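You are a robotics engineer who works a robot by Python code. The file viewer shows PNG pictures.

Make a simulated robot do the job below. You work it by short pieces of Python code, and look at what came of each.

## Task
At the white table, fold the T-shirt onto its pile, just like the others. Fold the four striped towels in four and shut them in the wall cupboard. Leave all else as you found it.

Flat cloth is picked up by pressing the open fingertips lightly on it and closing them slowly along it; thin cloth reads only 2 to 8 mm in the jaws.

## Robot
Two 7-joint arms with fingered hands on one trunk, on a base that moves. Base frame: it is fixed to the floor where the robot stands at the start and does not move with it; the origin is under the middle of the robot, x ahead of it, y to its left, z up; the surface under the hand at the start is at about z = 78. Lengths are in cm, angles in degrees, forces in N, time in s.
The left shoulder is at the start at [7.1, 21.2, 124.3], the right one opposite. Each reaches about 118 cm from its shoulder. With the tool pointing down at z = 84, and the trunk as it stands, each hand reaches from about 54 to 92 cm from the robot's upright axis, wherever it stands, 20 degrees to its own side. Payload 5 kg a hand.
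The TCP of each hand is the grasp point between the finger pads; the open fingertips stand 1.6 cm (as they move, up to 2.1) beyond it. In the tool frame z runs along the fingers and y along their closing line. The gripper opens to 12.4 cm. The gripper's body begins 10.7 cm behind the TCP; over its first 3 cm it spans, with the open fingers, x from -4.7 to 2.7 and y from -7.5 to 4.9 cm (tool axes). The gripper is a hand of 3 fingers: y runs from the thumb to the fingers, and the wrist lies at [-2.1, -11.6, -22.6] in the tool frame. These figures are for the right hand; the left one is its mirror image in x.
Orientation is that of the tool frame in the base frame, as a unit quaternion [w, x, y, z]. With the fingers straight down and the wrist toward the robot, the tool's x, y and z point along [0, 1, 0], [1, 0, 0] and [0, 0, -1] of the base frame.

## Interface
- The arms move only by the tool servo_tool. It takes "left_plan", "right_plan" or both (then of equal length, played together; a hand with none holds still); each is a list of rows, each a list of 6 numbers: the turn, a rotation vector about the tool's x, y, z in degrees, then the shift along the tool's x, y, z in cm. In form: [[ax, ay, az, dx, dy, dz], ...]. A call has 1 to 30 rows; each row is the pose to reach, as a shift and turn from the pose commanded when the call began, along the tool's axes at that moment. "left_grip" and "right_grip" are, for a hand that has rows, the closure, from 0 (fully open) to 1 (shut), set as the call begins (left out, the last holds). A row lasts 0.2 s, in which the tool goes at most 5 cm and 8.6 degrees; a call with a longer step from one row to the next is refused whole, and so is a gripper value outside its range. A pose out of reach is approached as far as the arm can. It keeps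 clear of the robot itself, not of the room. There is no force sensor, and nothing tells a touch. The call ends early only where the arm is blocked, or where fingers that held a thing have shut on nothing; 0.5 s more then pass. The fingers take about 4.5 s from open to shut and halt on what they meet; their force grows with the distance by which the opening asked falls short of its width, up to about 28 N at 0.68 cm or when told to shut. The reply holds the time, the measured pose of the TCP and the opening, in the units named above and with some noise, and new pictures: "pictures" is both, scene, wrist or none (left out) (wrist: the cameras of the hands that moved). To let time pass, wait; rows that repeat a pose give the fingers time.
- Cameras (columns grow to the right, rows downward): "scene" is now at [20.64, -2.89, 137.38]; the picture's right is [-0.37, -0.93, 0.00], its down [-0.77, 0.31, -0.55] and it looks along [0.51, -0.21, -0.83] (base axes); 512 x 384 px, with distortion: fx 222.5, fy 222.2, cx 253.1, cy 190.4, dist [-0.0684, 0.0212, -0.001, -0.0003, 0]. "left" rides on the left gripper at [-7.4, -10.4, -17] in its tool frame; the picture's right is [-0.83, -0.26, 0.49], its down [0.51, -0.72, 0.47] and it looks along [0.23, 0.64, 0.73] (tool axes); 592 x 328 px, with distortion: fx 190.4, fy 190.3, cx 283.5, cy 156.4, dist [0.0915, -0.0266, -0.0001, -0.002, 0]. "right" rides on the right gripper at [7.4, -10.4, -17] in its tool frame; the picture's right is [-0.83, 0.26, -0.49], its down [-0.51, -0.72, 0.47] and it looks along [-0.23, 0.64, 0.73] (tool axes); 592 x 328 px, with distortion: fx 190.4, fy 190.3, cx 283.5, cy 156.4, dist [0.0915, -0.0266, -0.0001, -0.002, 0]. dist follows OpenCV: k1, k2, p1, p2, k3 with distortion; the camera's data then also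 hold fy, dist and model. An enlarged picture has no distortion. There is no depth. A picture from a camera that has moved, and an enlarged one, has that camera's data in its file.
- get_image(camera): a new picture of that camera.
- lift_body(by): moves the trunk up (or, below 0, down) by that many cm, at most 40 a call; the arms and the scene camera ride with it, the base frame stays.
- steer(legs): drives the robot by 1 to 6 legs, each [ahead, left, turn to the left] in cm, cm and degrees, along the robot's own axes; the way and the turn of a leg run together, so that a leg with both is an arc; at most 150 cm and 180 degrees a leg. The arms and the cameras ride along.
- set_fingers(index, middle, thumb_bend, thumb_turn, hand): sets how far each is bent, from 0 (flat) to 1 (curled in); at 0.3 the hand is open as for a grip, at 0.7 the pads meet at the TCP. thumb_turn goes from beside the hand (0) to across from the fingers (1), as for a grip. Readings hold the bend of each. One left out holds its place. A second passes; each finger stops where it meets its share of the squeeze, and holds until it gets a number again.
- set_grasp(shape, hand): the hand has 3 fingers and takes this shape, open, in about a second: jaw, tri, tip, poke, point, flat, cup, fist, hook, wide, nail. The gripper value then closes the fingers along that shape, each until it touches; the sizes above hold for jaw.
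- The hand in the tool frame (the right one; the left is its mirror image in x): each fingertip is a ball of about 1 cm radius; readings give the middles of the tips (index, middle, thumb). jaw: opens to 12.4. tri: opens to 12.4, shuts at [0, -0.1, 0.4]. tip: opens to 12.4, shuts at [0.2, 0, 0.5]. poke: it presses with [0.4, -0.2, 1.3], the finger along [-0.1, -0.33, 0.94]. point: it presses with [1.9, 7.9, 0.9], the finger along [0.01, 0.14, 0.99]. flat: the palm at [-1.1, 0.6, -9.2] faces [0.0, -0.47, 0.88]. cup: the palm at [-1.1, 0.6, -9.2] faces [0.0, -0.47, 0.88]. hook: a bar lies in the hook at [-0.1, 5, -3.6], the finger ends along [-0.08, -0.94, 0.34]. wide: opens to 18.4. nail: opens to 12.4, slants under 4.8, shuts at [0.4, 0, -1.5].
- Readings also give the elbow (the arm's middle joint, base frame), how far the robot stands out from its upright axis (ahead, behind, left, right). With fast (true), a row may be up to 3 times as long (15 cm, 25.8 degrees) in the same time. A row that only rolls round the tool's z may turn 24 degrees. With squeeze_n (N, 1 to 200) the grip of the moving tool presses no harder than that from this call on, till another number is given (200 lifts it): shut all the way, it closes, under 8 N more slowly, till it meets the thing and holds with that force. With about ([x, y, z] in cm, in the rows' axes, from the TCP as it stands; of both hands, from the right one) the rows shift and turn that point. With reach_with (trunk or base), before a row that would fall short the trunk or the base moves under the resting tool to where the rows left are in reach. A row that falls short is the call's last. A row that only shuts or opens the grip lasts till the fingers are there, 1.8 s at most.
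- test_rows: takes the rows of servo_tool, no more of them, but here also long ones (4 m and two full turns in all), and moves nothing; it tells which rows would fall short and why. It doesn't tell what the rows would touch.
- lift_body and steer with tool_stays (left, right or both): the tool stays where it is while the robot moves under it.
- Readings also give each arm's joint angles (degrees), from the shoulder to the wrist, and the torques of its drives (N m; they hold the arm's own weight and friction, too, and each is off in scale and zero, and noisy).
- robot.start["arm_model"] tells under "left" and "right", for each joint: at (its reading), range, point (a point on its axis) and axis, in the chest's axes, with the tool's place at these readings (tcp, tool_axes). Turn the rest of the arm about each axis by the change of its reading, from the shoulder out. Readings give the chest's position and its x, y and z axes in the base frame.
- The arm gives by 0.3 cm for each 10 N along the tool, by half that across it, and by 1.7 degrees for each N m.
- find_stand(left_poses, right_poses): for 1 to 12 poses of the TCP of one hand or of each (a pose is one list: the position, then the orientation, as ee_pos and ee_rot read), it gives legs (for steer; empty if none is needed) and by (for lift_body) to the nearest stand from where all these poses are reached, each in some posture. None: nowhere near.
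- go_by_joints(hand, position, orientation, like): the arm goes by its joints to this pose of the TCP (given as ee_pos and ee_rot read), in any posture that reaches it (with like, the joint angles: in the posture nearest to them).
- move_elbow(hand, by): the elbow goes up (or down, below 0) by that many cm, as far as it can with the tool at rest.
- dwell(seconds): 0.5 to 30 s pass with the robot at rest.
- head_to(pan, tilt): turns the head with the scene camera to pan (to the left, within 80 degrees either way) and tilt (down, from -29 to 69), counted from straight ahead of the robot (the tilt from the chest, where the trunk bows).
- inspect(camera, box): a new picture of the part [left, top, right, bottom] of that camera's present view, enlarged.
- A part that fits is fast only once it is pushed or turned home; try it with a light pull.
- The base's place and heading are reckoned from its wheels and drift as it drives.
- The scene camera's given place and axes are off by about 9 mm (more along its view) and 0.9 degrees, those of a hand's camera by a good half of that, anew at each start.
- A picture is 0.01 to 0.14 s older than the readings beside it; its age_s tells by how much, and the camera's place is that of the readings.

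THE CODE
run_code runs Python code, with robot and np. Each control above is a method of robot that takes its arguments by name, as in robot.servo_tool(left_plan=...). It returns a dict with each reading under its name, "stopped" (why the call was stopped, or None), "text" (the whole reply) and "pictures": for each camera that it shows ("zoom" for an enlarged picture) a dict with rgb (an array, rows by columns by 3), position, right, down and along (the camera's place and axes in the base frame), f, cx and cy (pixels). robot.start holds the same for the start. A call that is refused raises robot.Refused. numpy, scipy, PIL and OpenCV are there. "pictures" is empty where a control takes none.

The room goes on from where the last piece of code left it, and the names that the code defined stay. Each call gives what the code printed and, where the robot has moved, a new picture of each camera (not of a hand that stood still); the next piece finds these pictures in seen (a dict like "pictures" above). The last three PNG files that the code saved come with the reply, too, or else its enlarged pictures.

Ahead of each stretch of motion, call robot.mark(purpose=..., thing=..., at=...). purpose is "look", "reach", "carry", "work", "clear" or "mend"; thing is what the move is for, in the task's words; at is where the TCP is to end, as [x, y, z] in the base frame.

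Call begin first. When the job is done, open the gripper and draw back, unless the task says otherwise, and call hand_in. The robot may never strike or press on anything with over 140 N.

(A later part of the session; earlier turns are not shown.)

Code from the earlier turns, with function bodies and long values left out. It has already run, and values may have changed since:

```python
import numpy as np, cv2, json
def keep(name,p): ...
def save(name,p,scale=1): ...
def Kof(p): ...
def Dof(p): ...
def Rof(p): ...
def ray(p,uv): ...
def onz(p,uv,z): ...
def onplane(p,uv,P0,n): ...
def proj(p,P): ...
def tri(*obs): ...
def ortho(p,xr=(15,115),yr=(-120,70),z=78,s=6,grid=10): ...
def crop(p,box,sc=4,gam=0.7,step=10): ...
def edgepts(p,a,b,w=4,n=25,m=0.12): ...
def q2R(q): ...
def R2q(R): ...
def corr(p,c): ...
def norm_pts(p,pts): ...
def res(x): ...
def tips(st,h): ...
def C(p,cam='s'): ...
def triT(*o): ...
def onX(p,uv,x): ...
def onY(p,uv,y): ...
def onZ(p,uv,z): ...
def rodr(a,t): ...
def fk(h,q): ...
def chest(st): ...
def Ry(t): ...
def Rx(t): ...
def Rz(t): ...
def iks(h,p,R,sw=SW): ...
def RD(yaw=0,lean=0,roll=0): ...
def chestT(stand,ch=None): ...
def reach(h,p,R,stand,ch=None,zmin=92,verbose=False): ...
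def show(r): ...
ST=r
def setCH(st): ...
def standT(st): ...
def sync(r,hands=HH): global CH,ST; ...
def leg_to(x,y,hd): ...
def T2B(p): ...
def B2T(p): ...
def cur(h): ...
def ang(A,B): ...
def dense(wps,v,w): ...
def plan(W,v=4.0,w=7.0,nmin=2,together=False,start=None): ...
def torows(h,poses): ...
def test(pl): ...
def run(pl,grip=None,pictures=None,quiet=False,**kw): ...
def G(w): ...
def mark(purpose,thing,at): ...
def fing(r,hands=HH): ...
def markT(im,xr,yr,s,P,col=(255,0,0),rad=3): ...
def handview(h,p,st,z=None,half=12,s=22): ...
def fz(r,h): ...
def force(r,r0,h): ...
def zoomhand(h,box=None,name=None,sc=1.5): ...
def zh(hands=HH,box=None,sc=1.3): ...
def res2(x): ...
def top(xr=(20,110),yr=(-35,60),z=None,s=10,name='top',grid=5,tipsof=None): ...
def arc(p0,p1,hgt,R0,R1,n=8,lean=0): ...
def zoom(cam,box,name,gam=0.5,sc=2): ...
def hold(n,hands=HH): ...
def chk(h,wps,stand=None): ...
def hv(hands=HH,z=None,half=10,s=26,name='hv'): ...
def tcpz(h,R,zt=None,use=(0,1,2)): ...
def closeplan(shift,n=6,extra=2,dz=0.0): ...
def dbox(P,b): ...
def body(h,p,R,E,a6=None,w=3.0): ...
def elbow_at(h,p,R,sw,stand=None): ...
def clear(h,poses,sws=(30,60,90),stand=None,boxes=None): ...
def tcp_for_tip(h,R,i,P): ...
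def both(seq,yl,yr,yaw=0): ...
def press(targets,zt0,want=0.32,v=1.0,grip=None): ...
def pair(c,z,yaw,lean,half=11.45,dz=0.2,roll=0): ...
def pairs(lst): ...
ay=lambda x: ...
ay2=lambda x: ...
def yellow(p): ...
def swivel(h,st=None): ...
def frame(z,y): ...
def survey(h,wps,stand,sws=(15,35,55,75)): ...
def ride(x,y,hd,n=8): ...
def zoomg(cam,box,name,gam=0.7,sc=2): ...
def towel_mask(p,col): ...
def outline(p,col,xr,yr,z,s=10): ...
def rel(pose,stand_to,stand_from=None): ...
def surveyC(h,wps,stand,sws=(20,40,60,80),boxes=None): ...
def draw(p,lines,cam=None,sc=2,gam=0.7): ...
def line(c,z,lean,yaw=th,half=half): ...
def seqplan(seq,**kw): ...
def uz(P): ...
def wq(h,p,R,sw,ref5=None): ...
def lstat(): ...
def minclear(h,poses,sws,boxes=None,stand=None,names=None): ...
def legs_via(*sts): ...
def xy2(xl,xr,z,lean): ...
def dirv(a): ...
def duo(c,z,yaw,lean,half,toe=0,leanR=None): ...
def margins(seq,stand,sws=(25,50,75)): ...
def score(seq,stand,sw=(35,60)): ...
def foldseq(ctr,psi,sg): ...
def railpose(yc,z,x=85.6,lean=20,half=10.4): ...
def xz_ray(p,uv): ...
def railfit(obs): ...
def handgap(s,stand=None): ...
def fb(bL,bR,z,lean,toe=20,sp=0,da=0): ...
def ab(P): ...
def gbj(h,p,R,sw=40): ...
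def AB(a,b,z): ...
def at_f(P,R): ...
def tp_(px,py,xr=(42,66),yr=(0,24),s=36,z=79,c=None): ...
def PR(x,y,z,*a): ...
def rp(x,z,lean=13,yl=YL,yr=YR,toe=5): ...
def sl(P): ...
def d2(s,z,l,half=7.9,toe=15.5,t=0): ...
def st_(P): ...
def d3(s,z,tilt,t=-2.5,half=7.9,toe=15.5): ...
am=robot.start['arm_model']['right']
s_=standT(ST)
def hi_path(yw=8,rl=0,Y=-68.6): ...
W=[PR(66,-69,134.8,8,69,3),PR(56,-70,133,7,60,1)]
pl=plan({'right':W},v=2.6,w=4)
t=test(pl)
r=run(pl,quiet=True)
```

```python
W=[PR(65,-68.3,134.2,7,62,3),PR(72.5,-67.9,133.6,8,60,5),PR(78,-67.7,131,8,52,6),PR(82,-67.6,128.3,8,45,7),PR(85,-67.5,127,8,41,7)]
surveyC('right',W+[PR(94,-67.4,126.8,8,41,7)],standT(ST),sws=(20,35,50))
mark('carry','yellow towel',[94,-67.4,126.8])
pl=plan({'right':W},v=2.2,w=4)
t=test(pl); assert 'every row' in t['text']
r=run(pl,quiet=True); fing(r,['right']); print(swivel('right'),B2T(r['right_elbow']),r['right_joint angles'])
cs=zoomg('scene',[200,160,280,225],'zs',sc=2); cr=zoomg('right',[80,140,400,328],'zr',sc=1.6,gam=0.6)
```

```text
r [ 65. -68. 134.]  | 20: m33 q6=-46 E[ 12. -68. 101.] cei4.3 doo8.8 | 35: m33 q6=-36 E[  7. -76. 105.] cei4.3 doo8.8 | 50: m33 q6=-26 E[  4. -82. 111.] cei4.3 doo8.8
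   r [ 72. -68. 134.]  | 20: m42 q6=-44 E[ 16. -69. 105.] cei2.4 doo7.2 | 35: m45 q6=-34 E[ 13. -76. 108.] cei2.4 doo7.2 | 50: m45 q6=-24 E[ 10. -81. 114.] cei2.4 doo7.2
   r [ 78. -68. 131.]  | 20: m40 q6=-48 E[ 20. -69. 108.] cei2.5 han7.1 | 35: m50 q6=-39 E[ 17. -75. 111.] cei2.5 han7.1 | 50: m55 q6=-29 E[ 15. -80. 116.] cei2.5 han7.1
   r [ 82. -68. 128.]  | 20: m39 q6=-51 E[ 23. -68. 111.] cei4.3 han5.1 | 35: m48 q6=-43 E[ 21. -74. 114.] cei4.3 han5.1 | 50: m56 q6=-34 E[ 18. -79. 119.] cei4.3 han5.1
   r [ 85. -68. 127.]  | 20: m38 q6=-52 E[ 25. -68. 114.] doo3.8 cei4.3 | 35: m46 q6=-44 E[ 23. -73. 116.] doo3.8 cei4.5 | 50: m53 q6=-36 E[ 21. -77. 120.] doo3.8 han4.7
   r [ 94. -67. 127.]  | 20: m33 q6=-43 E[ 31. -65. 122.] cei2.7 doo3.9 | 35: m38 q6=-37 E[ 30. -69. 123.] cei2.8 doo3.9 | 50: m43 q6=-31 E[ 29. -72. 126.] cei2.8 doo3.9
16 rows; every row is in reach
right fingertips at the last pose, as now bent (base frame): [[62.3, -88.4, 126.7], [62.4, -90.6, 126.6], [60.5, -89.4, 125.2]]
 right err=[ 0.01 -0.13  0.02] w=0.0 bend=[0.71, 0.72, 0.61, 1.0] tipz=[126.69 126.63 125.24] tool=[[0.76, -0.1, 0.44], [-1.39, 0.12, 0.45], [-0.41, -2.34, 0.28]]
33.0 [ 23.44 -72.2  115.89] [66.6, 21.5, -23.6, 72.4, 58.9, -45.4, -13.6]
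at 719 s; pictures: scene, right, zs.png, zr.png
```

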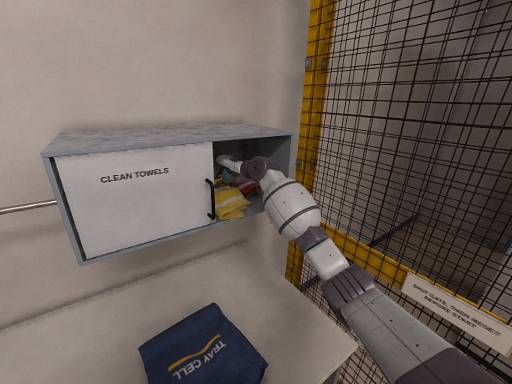

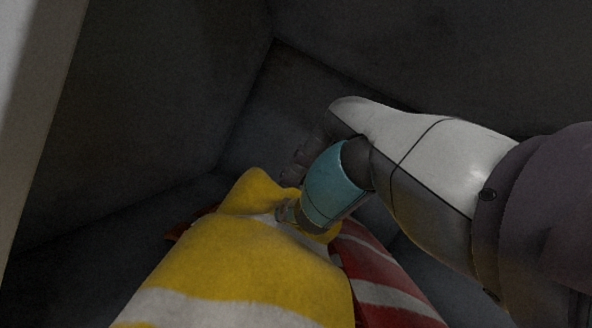

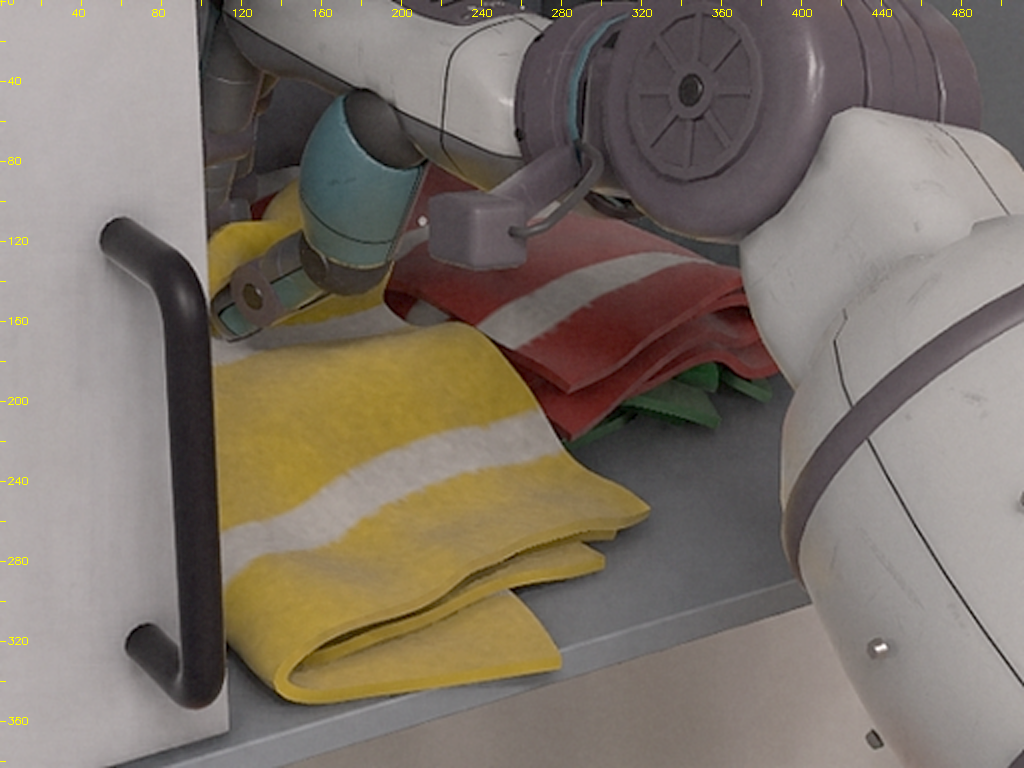

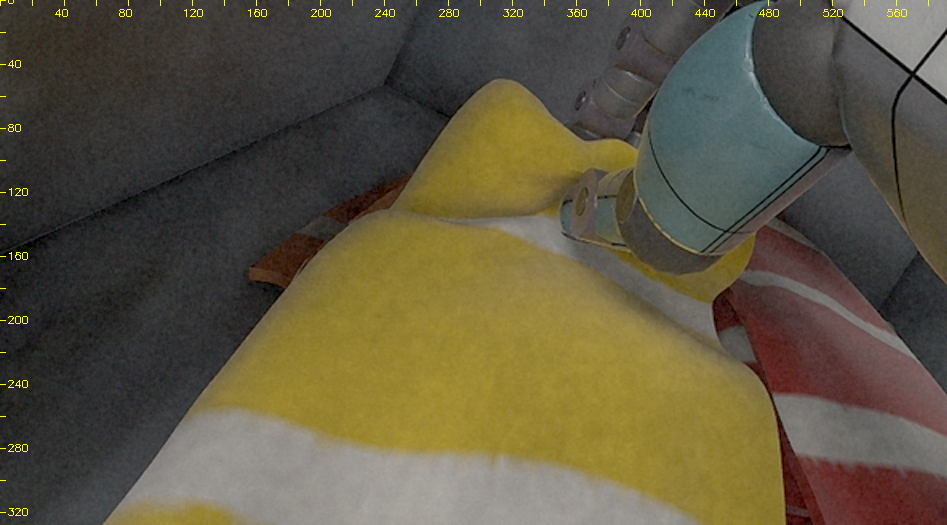

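```python
print('orange corner',onZ(cr,(157,172),119.2),'tail',onZ(cs,(280,335),118.5),onZ(cs,(150,352),118.5))
pl=plan({'right':[PR(90,-67.5,126.8,8,41,7)]},v=1.2)
r=run(pl,quiet=True); fing(r,['right'])
cs=zoomg('scene',[200,160,280,225],'zs',sc=2); cr=zoomg('right',[80,140,400,328],'zr',sc=1.6,gam=0.6)
```

```text
orange corner [ 80.4  -59.01 119.2 ] tail [ 65.37 -69.32 118.5 ] [ 67.79 -61.75 118.5 ]
 right err=[ 0.04 -0.14  0.  ] w=0.0 bend=[0.71, 0.72, 0.61, 1.0] tipz=[126.47 126.41 125.02] tool=[[0.76, -0.1, 0.44], [-1.39, 0.12, 0.45], [-0.41, -2.34, 0.28]]
at 720 s; pictures: scene, right, zs.png, zr.png
```

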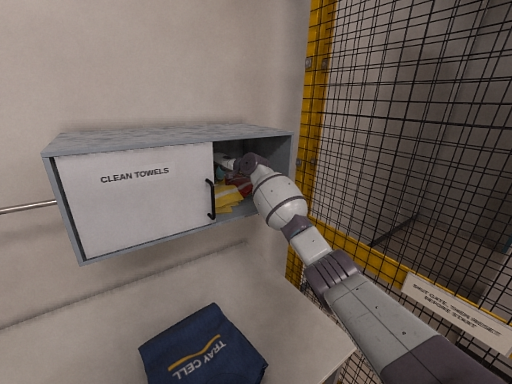

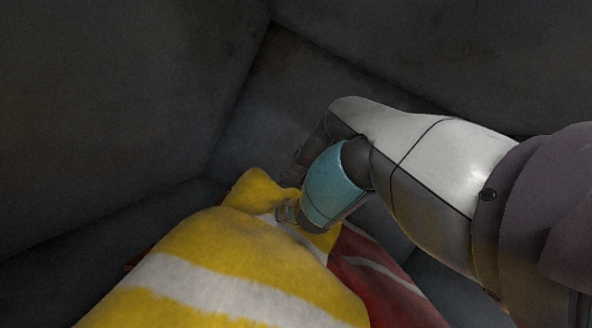

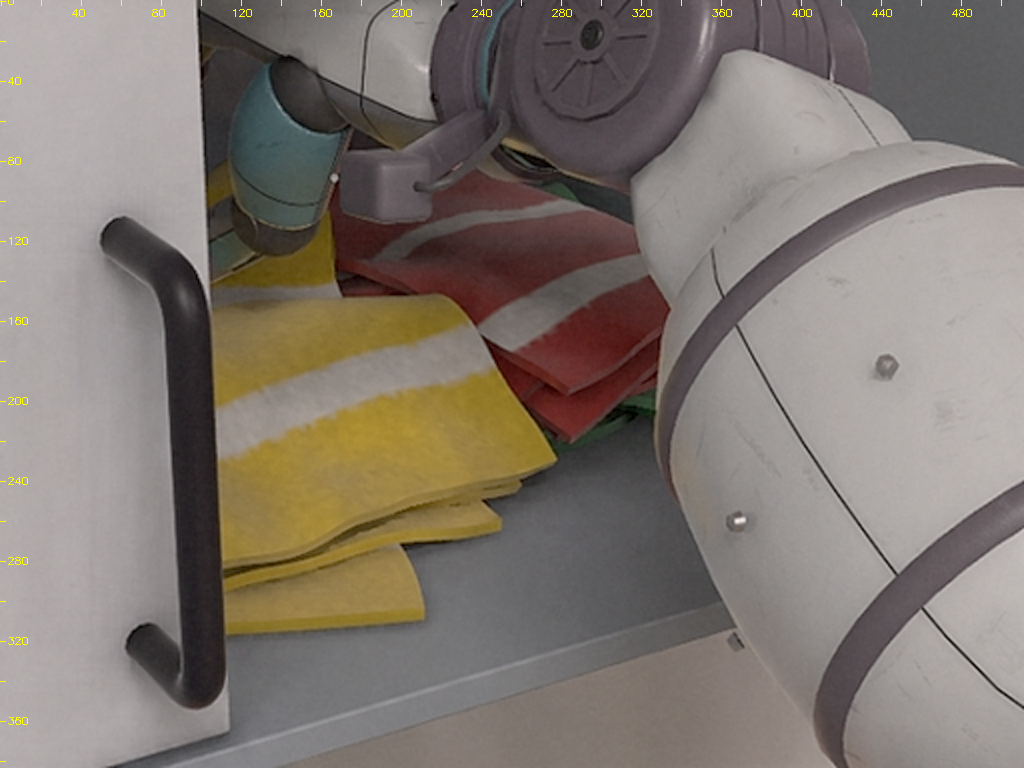

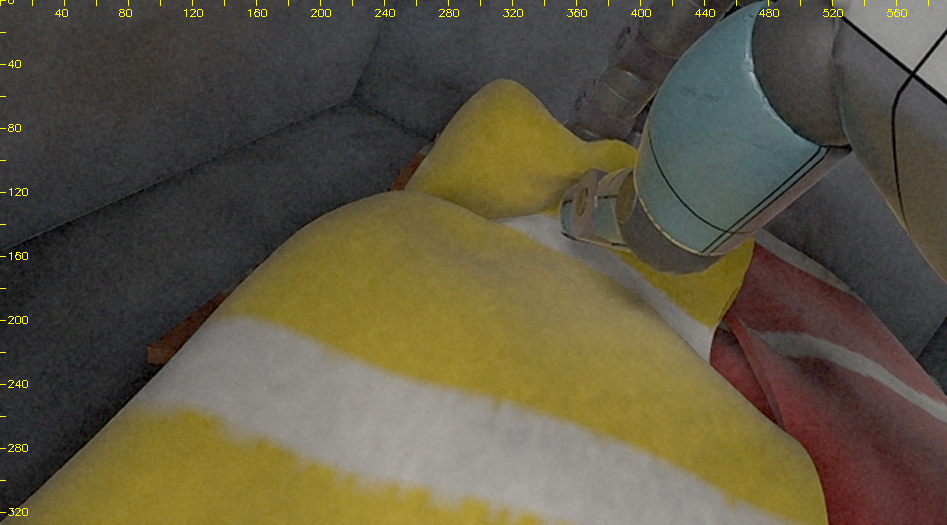

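```python
print('orange corner',onZ(cr,(93,222),119.2),'tail',onZ(cs,(212,311),118.5),onZ(cs,(120,317),118.5))
print('ridge',triT((cs,(222,149)),(cr,(500,278))))
print('stripe right end',triT((cs,(236,163)),(cr,(512,322))))
print('valley',triT((cs,(170,147)),(cr,(443,224))))
print('top corner',[onZ(cs,(277,229),z).round(1) for z in (120,121,122)])
```

```text
orange corner [ 81.39 -58.99 119.2 ] tail [ 70.28 -67.4  118.5 ] [ 72.67 -62.21 118.5 ]
ridge (array([ 85.9, -77.4, 122.3]), [0.03, 0.03])
stripe right end (array([ 83.9, -77.5, 121.9]), [0.11, 0.11])
valley (array([ 88. , -74.3, 122.4]), [0.13, 0.13])
top corner [array([ 75.8, -75.8, 120. ]), array([ 74. , -74.6, 121. ]), array([ 72.1, -73.4, 122. ])]
at 720 s; pictures: none, as the robot has not moved
```

```python
pl=plan({'right':[PR(94,-67.5,126.7,8,41,7)]},v=1.2)
r=run(pl,quiet=True); fing(r,['right'])
cs=zoomg('scene',[200,160,280,225],'zs',sc=2); cr=zoomg('right',[80,140,400,328],'zr',sc=1.6,gam=0.6)
```

```text
right err=[-0.03 -0.2  -0.05] w=0.0 bend=[0.71, 0.72, 0.61, 1.0] tipz=[126.33 126.26 124.87] tool=[[0.76, -0.1, 0.44], [-1.39, 0.12, 0.45], [-0.41, -2.34, 0.28]]
at 722 s; pictures: scene, right, zs.png, zr.png
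```

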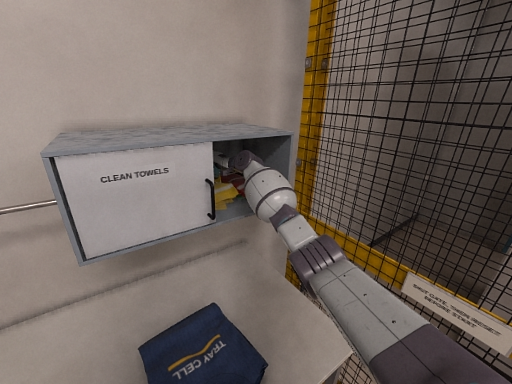

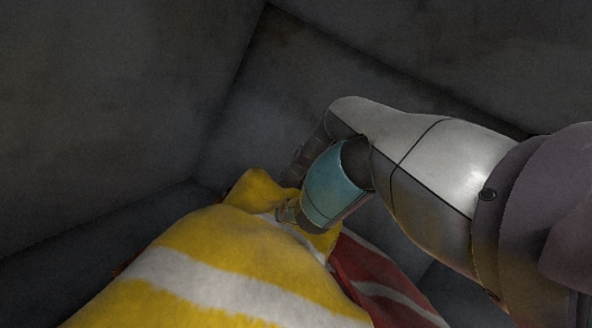

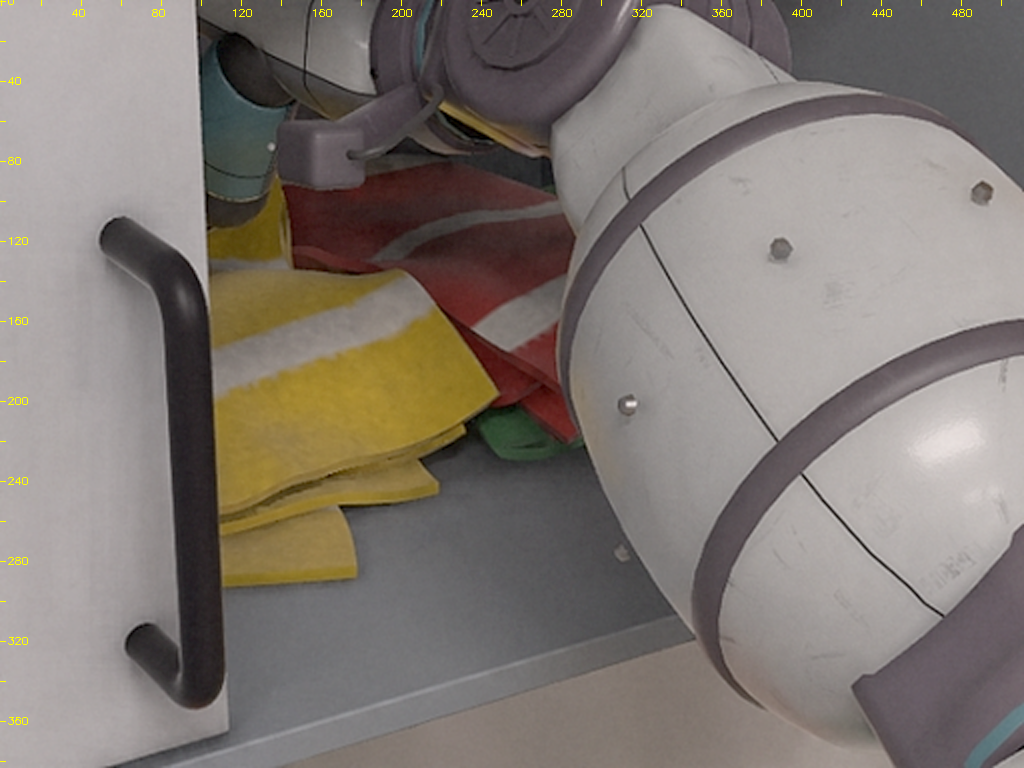

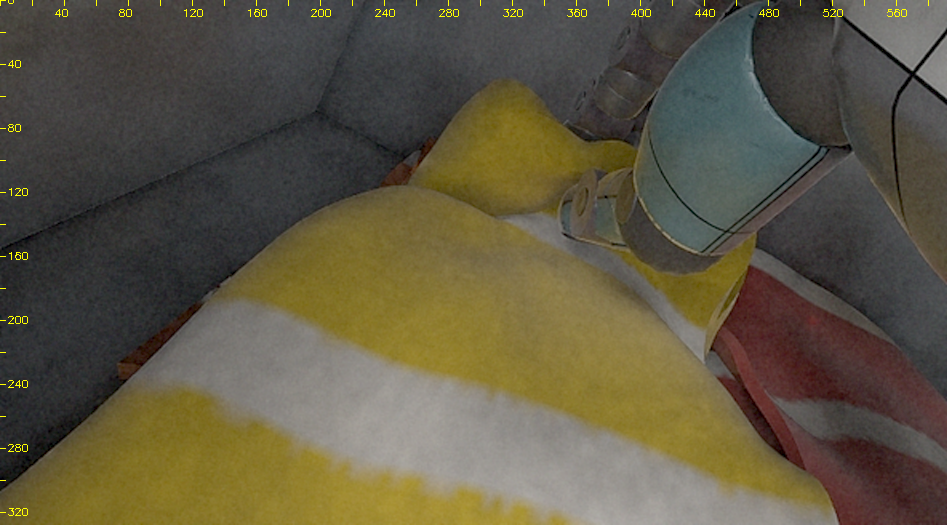

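```python
print('orange corner',onZ(cr,(74,232),119.2))
mark('mend','orange towel',[72,-67.5,124.5])
pl=plan({'right':[PR(85,-67.5,126.7,8,41,7)]},v=1.5)
r=run(pl,quiet=True); fing(r,['right'])
cs=zoomg('scene',[200,160,280,225],'zs',sc=2); cr=zoomg('right',[80,140,400,328],'zr',sc=1.6,gam=0.6)
```

```text
orange corner [ 84.5  -58.91 119.2 ]
 right err=[ 0.01 -0.18 -0.05] w=0.0 bend=[0.71, 0.72, 0.61, 1.0] tipz=[126.32 126.26 124.87] tool=[[0.76, -0.1, 0.44], [-1.39, 0.12, 0.45], [-0.41, -2.34, 0.28]]
at 724 s; pictures: scene, right, zs.png, zr.png
```

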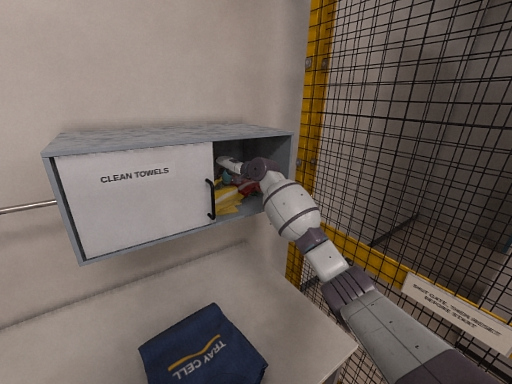

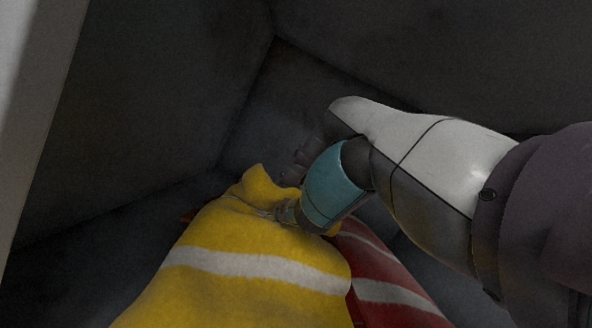

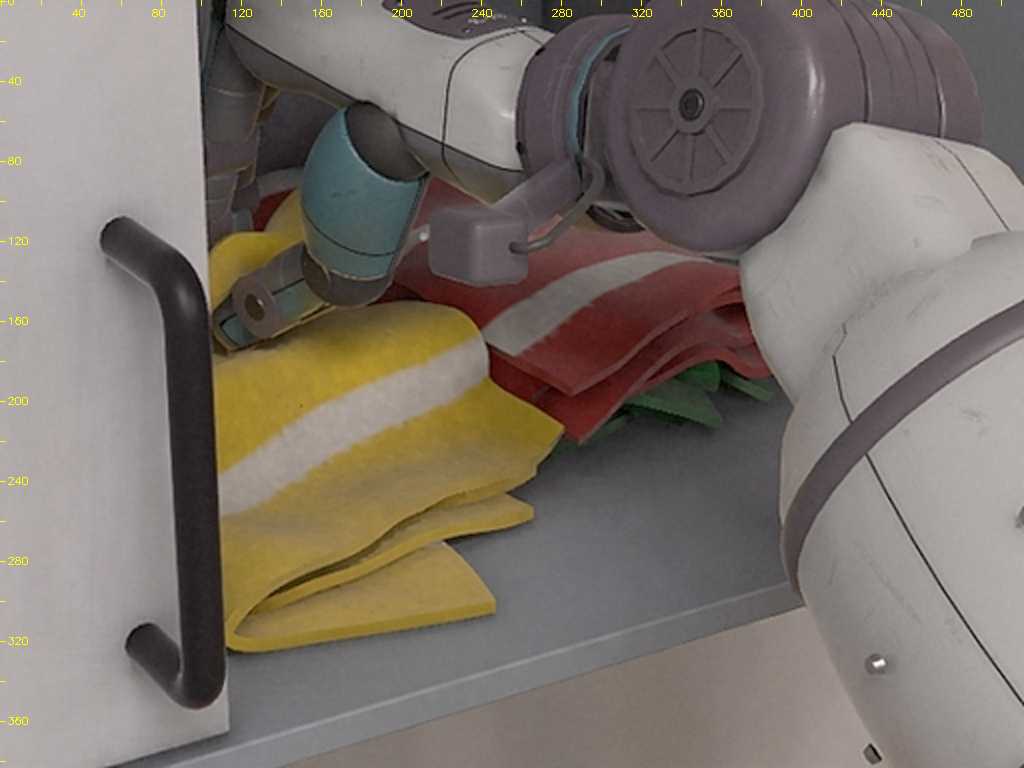

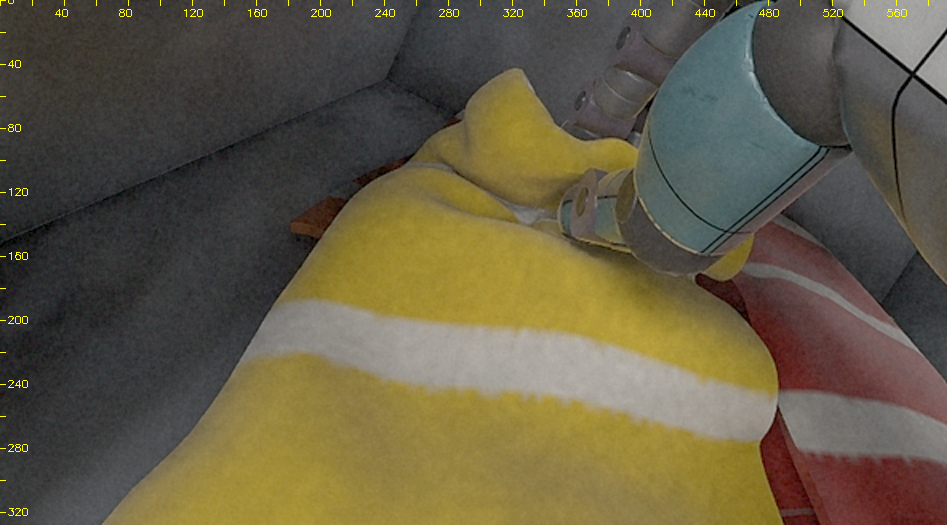

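```python
print('orange corner',onZ(cr,(182,141),119.2))
r=run(plan({'right':[PR(85,-67.5,124.8,8,38,5)]},v=0.8,nmin=3),quiet=True); fing(r,['right'])
r=run(plan({'right':[PR(85,-67.5,124.0,8,38,5)]},v=0.5,nmin=2),quiet=True); fing(r,['right']); print(r['right_joint torques'])
cs=zoomg('scene',[200,160,280,225],'zs',sc=2); cr=zoomg('right',[80,140,400,328],'zr',sc=1.6,gam=0.6)
```

```text
orange corner [ 82.9  -58.71 119.2 ]
 right err=[-0.01 -0.14  0.14] w=0.0 bend=[0.71, 0.72, 0.61, 1.0] tipz=[124.58 124.57 123.25] tool=[[0.76, -0.1, 0.44], [-1.39, 0.12, 0.45], [-0.41, -2.34, 0.28]]
 right err=[-0.07 -0.15  0.37] w=0.0 bend=[0.71, 0.72, 0.61, 1.0] tipz=[124.01 124.   122.67] tool=[[0.76, -0.1, 0.44], [-1.39, 0.12, 0.45], [-0.41, -2.34, 0.28]]
[36.84, 4.64, 8.11, 9.61, 0.23, -0.42, -0.25]
at 726 s; pictures: scene, right, zs.png, zr.png
```

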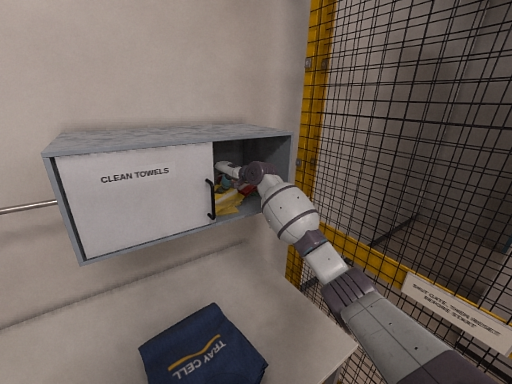

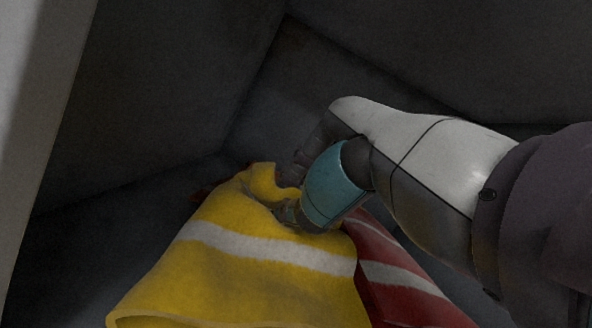

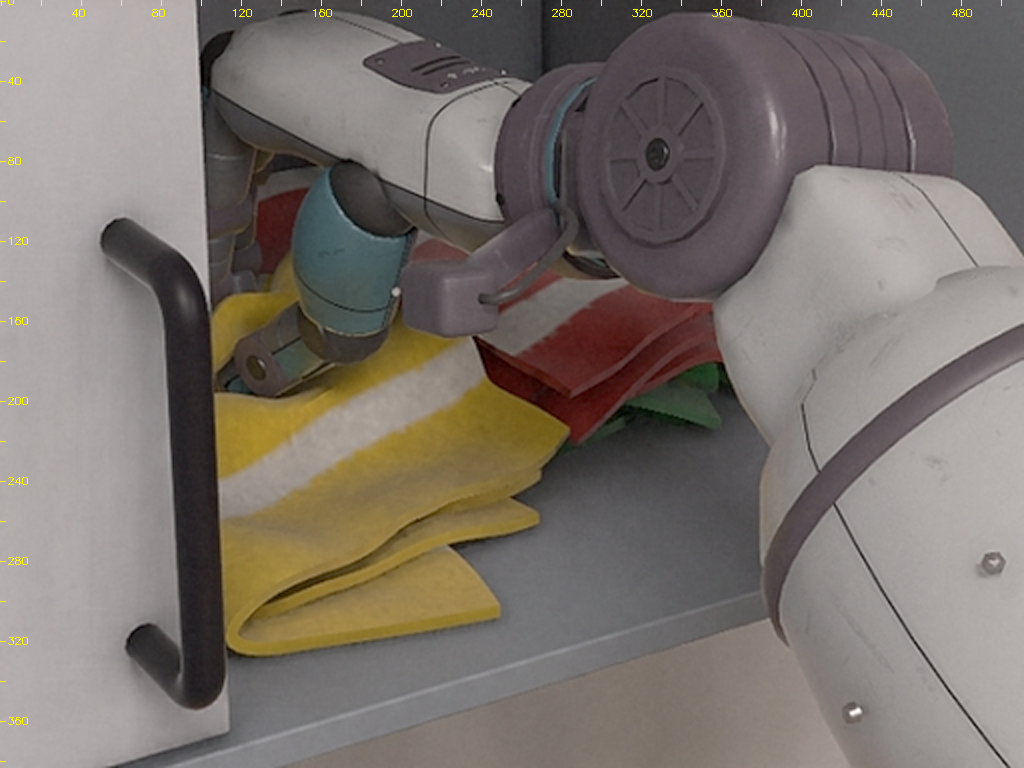

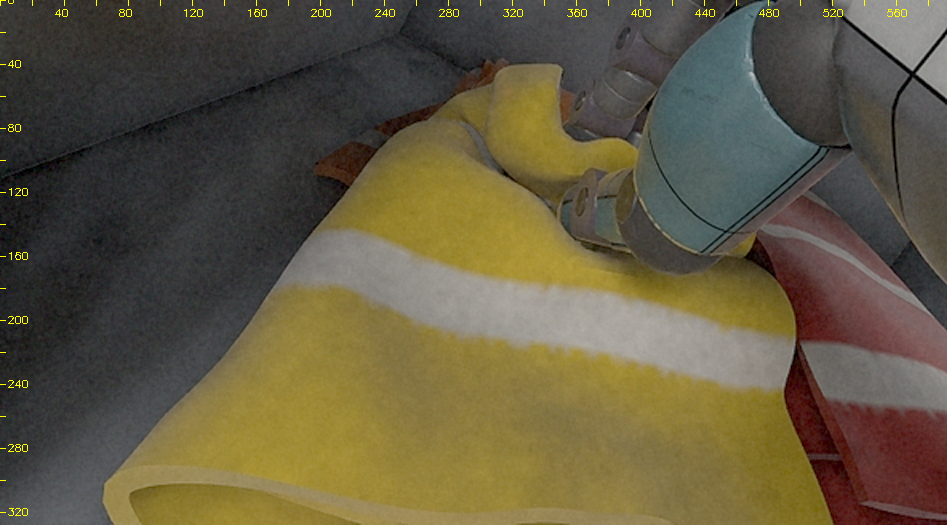

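```python
pl=plan({'right':[PR(84.5,-67.5,124.15,8,38,5),PR(77,-68.3,124.0,8,38,5)]},v=1.2)
r=run(pl,quiet=True); fing(r,['right']); print(swivel('right'))
cs=zoomg('scene',[200,160,290,235],'zs',sc=2); cr=zoomg('right',[80,100,400,328],'zr',sc=1.6,gam=0.6)
```

```text
right err=[-0.   -0.08  0.4 ] w=0.0 bend=[0.71, 0.72, 0.61, 1.0] tipz=[124.04 124.03 122.7 ] tool=[[0.76, -0.1, 0.44], [-1.39, 0.12, 0.45], [-0.41, -2.34, 0.28]]
37.0
at 728 s; pictures: scene, right, zs.png, zr.png
```

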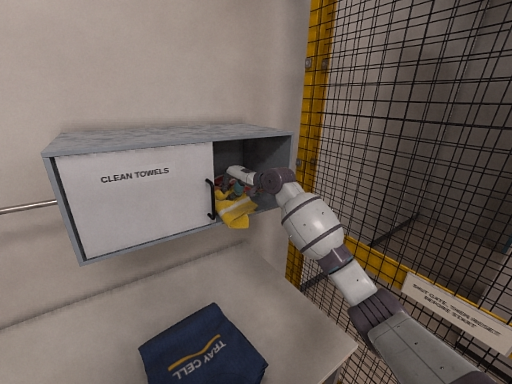

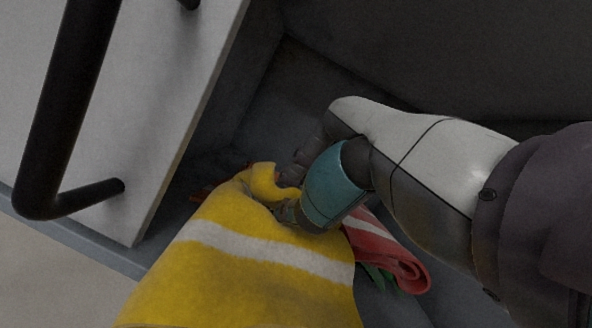

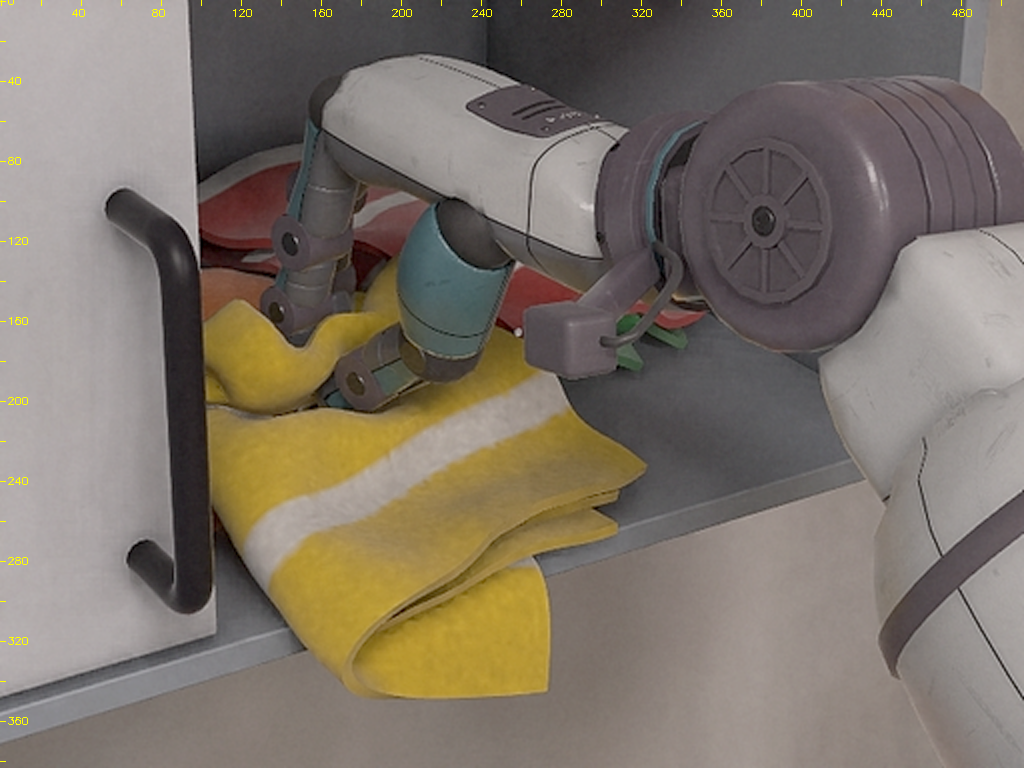

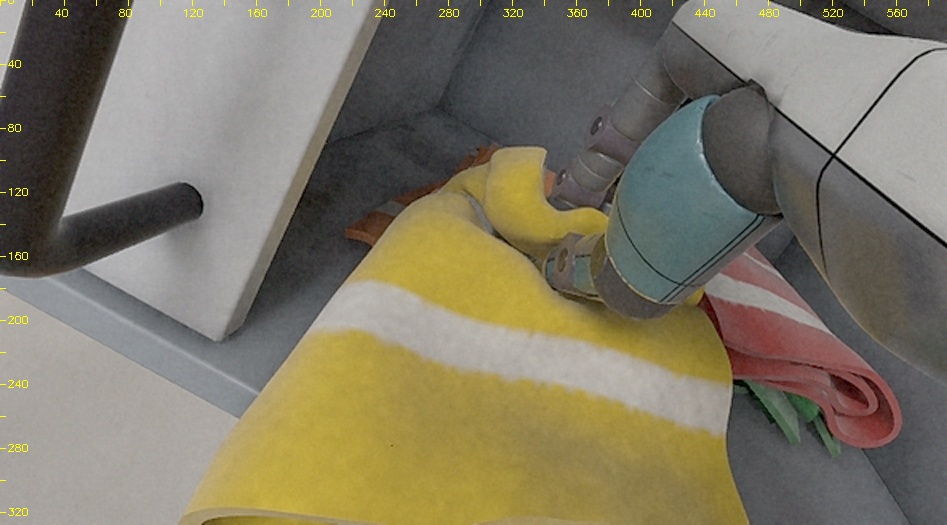

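```python
print('orange corner',onZ(cr,(216,146),119.2),'far',onZ(cr,(303,92),120),'door',onZ(cr,(137,213),118.4),onZ(cr,(152,206),118.4), B2T(tips(ST,'right')))
W=[PR(70.3,-69.2,124.1,8,38,5)]
r=run(plan({'right':W},v=1.2),quiet=True); fing(r,['right'])
W=[PR(69.8,-69.3,126.5,8,39,5),PR(66,-69.5,130.5,8,44,4),PR(59,-70,137,7,52,2),PR(57,-70,142,7,56,1)]
surveyC('right',W,standT(ST),sws=(20,35,50,70))
pl=plan({'right':W},v=2.4,w=4); t=test(pl); assert 'every row' in t['text']
r=run(pl,quiet=True); fing(r,['right']); print(swivel('right'),B2T(r['right_elbow']))
cs=zoomg('scene',[200,150,290,230],'zs',sc=2); cr=zoomg('right',[80,100,400,328],'zr',sc=1.6,gam=0.6)
```

```text
orange corner [ 74.95 -59.51 119.2 ] far [ 93.27 -61.16 120.  ] door [ 68.36 -59.48 118.4 ] [ 69.09 -59.69 118.4 ] [[ 77.04 -67.57 124.04]
 [ 77.63 -69.65 124.03]
 [ 75.43 -68.99 122.7 ]]
 right err=[ 0.03 -0.06  0.38] w=0.0 bend=[0.71, 0.72, 0.61, 1.0] tipz=[124.13 124.11 122.78] tool=[[0.76, -0.1, 0.44], [-1.39, 0.12, 0.45], [-0.41, -2.34, 0.28]]
   r [ 70. -69. 126.]  | 20: m42 q6=-65 E[ 17. -69. 106.] cei5.9 doo8.2 | 35: m45 q6=-56 E[ 13. -76. 109.] cei5.9 doo8.2 | 50: m45 q6=-46 E[ 10. -82. 114.] cei5.9 doo8.2 | 70: m45 q6=-33 E[  7. -87. 124.] cei5.9 fen8.2
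   r [ 66. -70. 130.]  | 20: m38 q6=-65 E[ 15. -70. 105.] cei5.2 doo8.7 | 35: m38 q6=-55 E[ 10. -77. 108.] cei5.2 doo8.7 | 50: m38 q6=-45 E[  7. -83. 114.] cei5.2 doo8.7 | 70: m38 q6=-31 E[  3. -89. 124.] cei5.2 fen7.0
   r [ 59. -70. 137.]  | 20: m27 q6=-65 E[ 12. -71. 104.] cei7.5 doo12.8 | 35: m27 q6=-54 E[  7. -78. 107.] cei7.5 doo12.8 | 50: m27 q6=-44 E[  2. -84. 113.] cei7.5 fen11.3 | 70: m27 q6=-30 E[ -3. -90. 124.] fen5.8 cei7.5
   r [ 57. -70. 142.]  | 20: m25 q6=-65 E[ 13. -73. 105.] cei10.1 doo14.7 | 35: m25 q6=-54 E[  7. -80. 109.] cei10.1 doo14.7 | 50: m25 q6=-44 E[  1. -85. 115.] cei10.1 fen10.4 | 70: m25 q6=-30 E[ -4. -90. 125.] fen5.2 cei10.1
11 rows; every row is in reach
right fingertips at the last pose, as now bent (base frame): [[34.9, -82.8, 141.7], [34.6, -85.0, 141.8], [33.3, -83.8, 139.8]]
 right err=[-0.01 -0.15 -0.  ] w=0.0 bend=[0.71, 0.71, 0.61, 1.0] tipz=[141.87 141.82 139.94] tool=[[0.87, 0.08, 0.36], [-1.42, 0.11, 0.46], [-0.4, -2.31, 0.26]]
40.0 [  5.  -81.7 110.8]
at 734 s; pictures: scene, right, zs.png, zr.png
```

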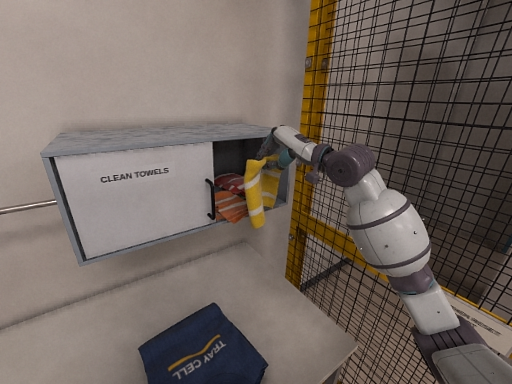

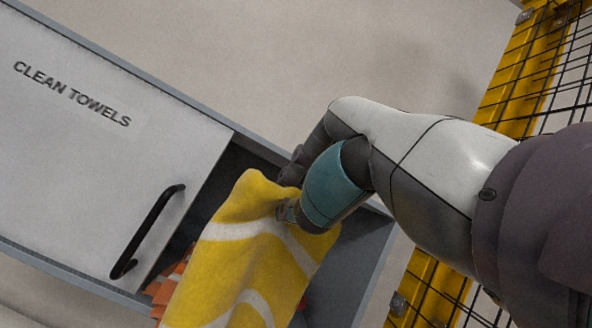

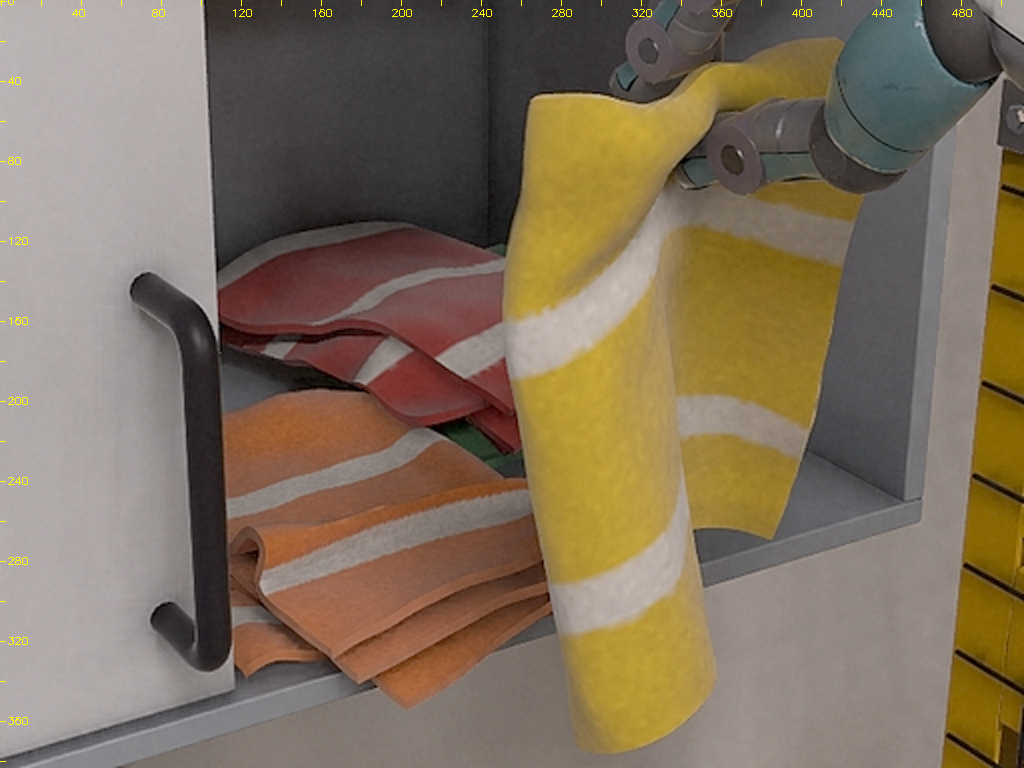

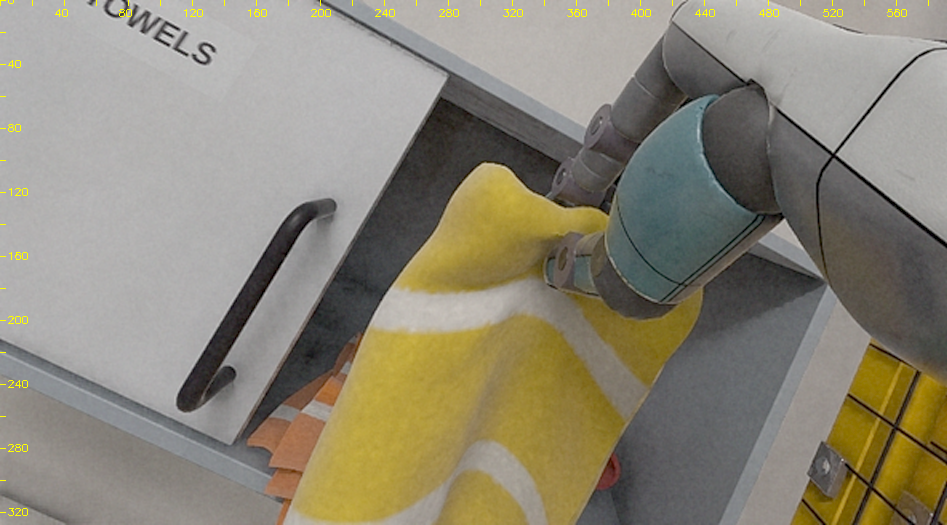

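```python
c2=zoomg('scene',[212,185,258,228],'zs',sc=2.2,gam=0.6); c3=zoomg('right',[125,245,215,328],'zr',sc=1.8,gam=0.6)
```

```text
at 734 s; pictures: zs.png, zr.png
```

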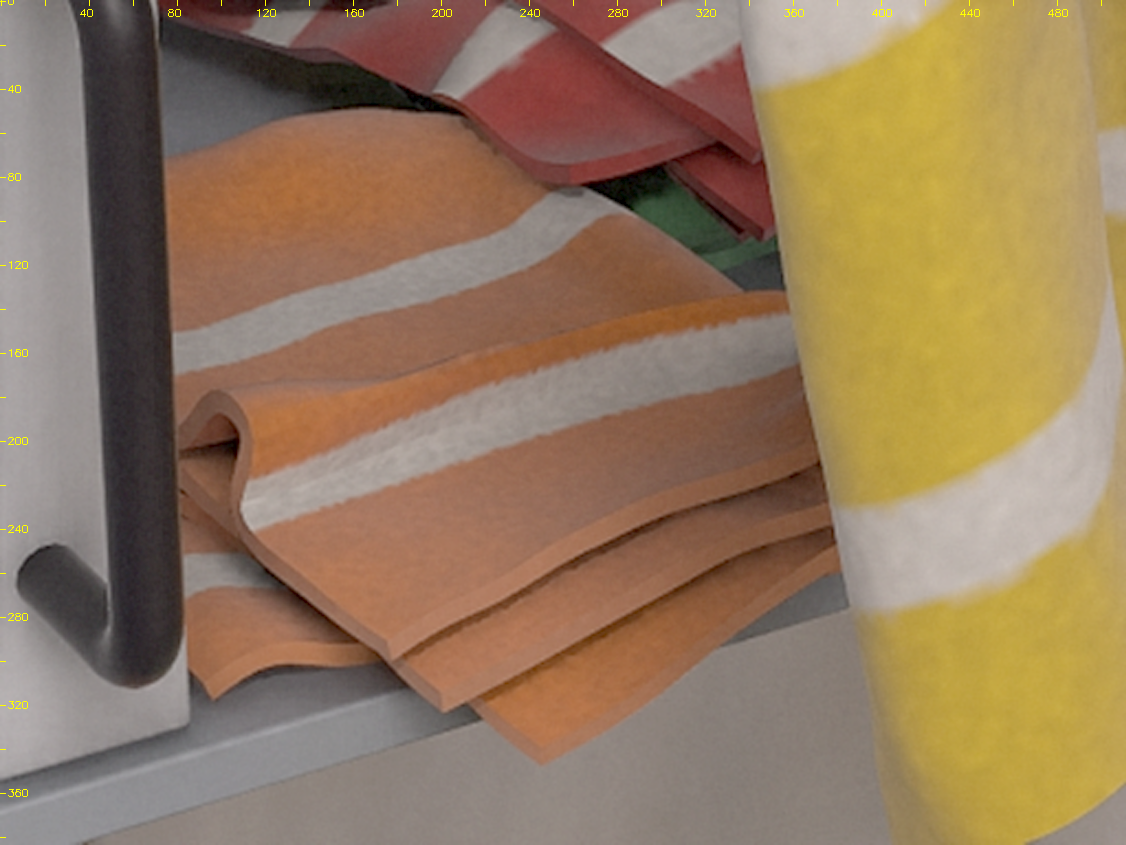

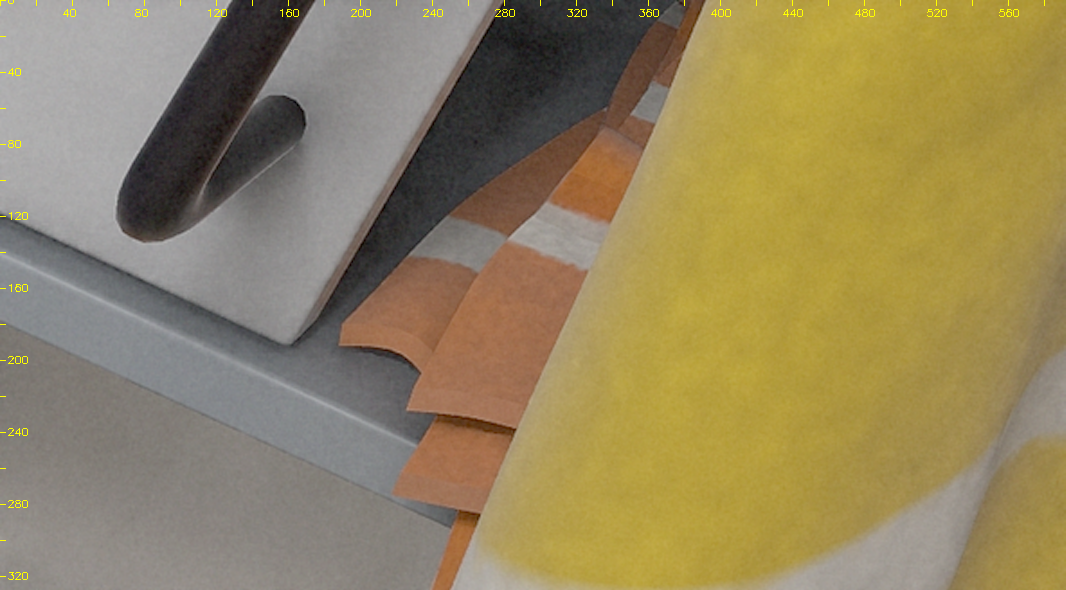

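```python
for nm,a,b in [('top',(178,296),(227,228)),('2nd',(202,321),(218,275)),('bottom',(97,315),(190,192)),('hump',(101,179),(337,73))]: print(nm,triT((c2,a),(c3,b)))
print('3rd',[onZ(c2,(245,346),z).round(1) for z in (118,118.7)],'right front',[onZ(c2,(372,210),z).round(1) for z in (121,122)],'far right',onZ(c2,(205,52),120.5),'red corner',onZ(c2,(255,82),121.2), onZ(cs,(110,160),123))
for nm,uv in [('tube bottom',(310,375)),('tube right',(357,340)),('free corner',(386,269)),('valley',(346,263))]: print(nm,[onX(cs,uv,x).round(1) for x in (52,54,56,58,60,62)])
```

```text
top (array([ 66.3, -62.6, 119.6]), [0.09, 0.09])
2nd (array([ 65.6, -63.2, 118.7]), [0.11, 0.11])
bottom (array([ 69.1, -60.5, 118.1]), [0.11, 0.11])
hump (array([ 72.9, -62.7, 122. ]), [0.18, 0.18])
3rd [array([ 63.9, -64.2, 118. ]), array([ 62.9, -63.6, 118.7])] right front [array([ 65.9, -71.3, 121. ]), array([ 64.3, -70.2, 122. ])] far right [ 85.22 -74.53 120.5 ] red corner [ 79.33 -73.85 121.2 ] [ 90.89 -70.34 123.  ]
tube bottom [array([ 52. , -64.9, 122.2]), array([ 54. , -66.4, 120.6]), array([ 56. , -67.9, 119.1]), array([ 58. , -69.4, 117.5]), array([ 60. , -70.9, 116. ]), array([ 62. , -72.4, 114.4])]
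tube right [array([ 52. , -68.5, 123.5]), array([ 54. , -70.2, 122. ]), array([ 56. , -71.8, 120.6]), array([ 58. , -73.5, 119.1]), array([ 60. , -75.2, 117.6]), array([ 62. , -76.8, 116.1])]
free corner [array([ 52. , -70.6, 128. ]), array([ 54. , -72.3, 126.7]), array([ 56. , -74.1, 125.4]), array([ 58. , -75.8, 124.1]), array([ 60. , -77.6, 122.8]), array([ 62. , -79.3, 121.5])]
valley [array([ 52. , -67.3, 129.2]), array([ 54. , -68.9, 128. ]), array([ 56. , -70.5, 126.8]), array([ 58. , -72.2, 125.5]), array([ 60. , -73.8, 124.3]), array([ 62. , -75.4, 123. ])]
at 734 s; pictures: none, as the robot has not moved
```

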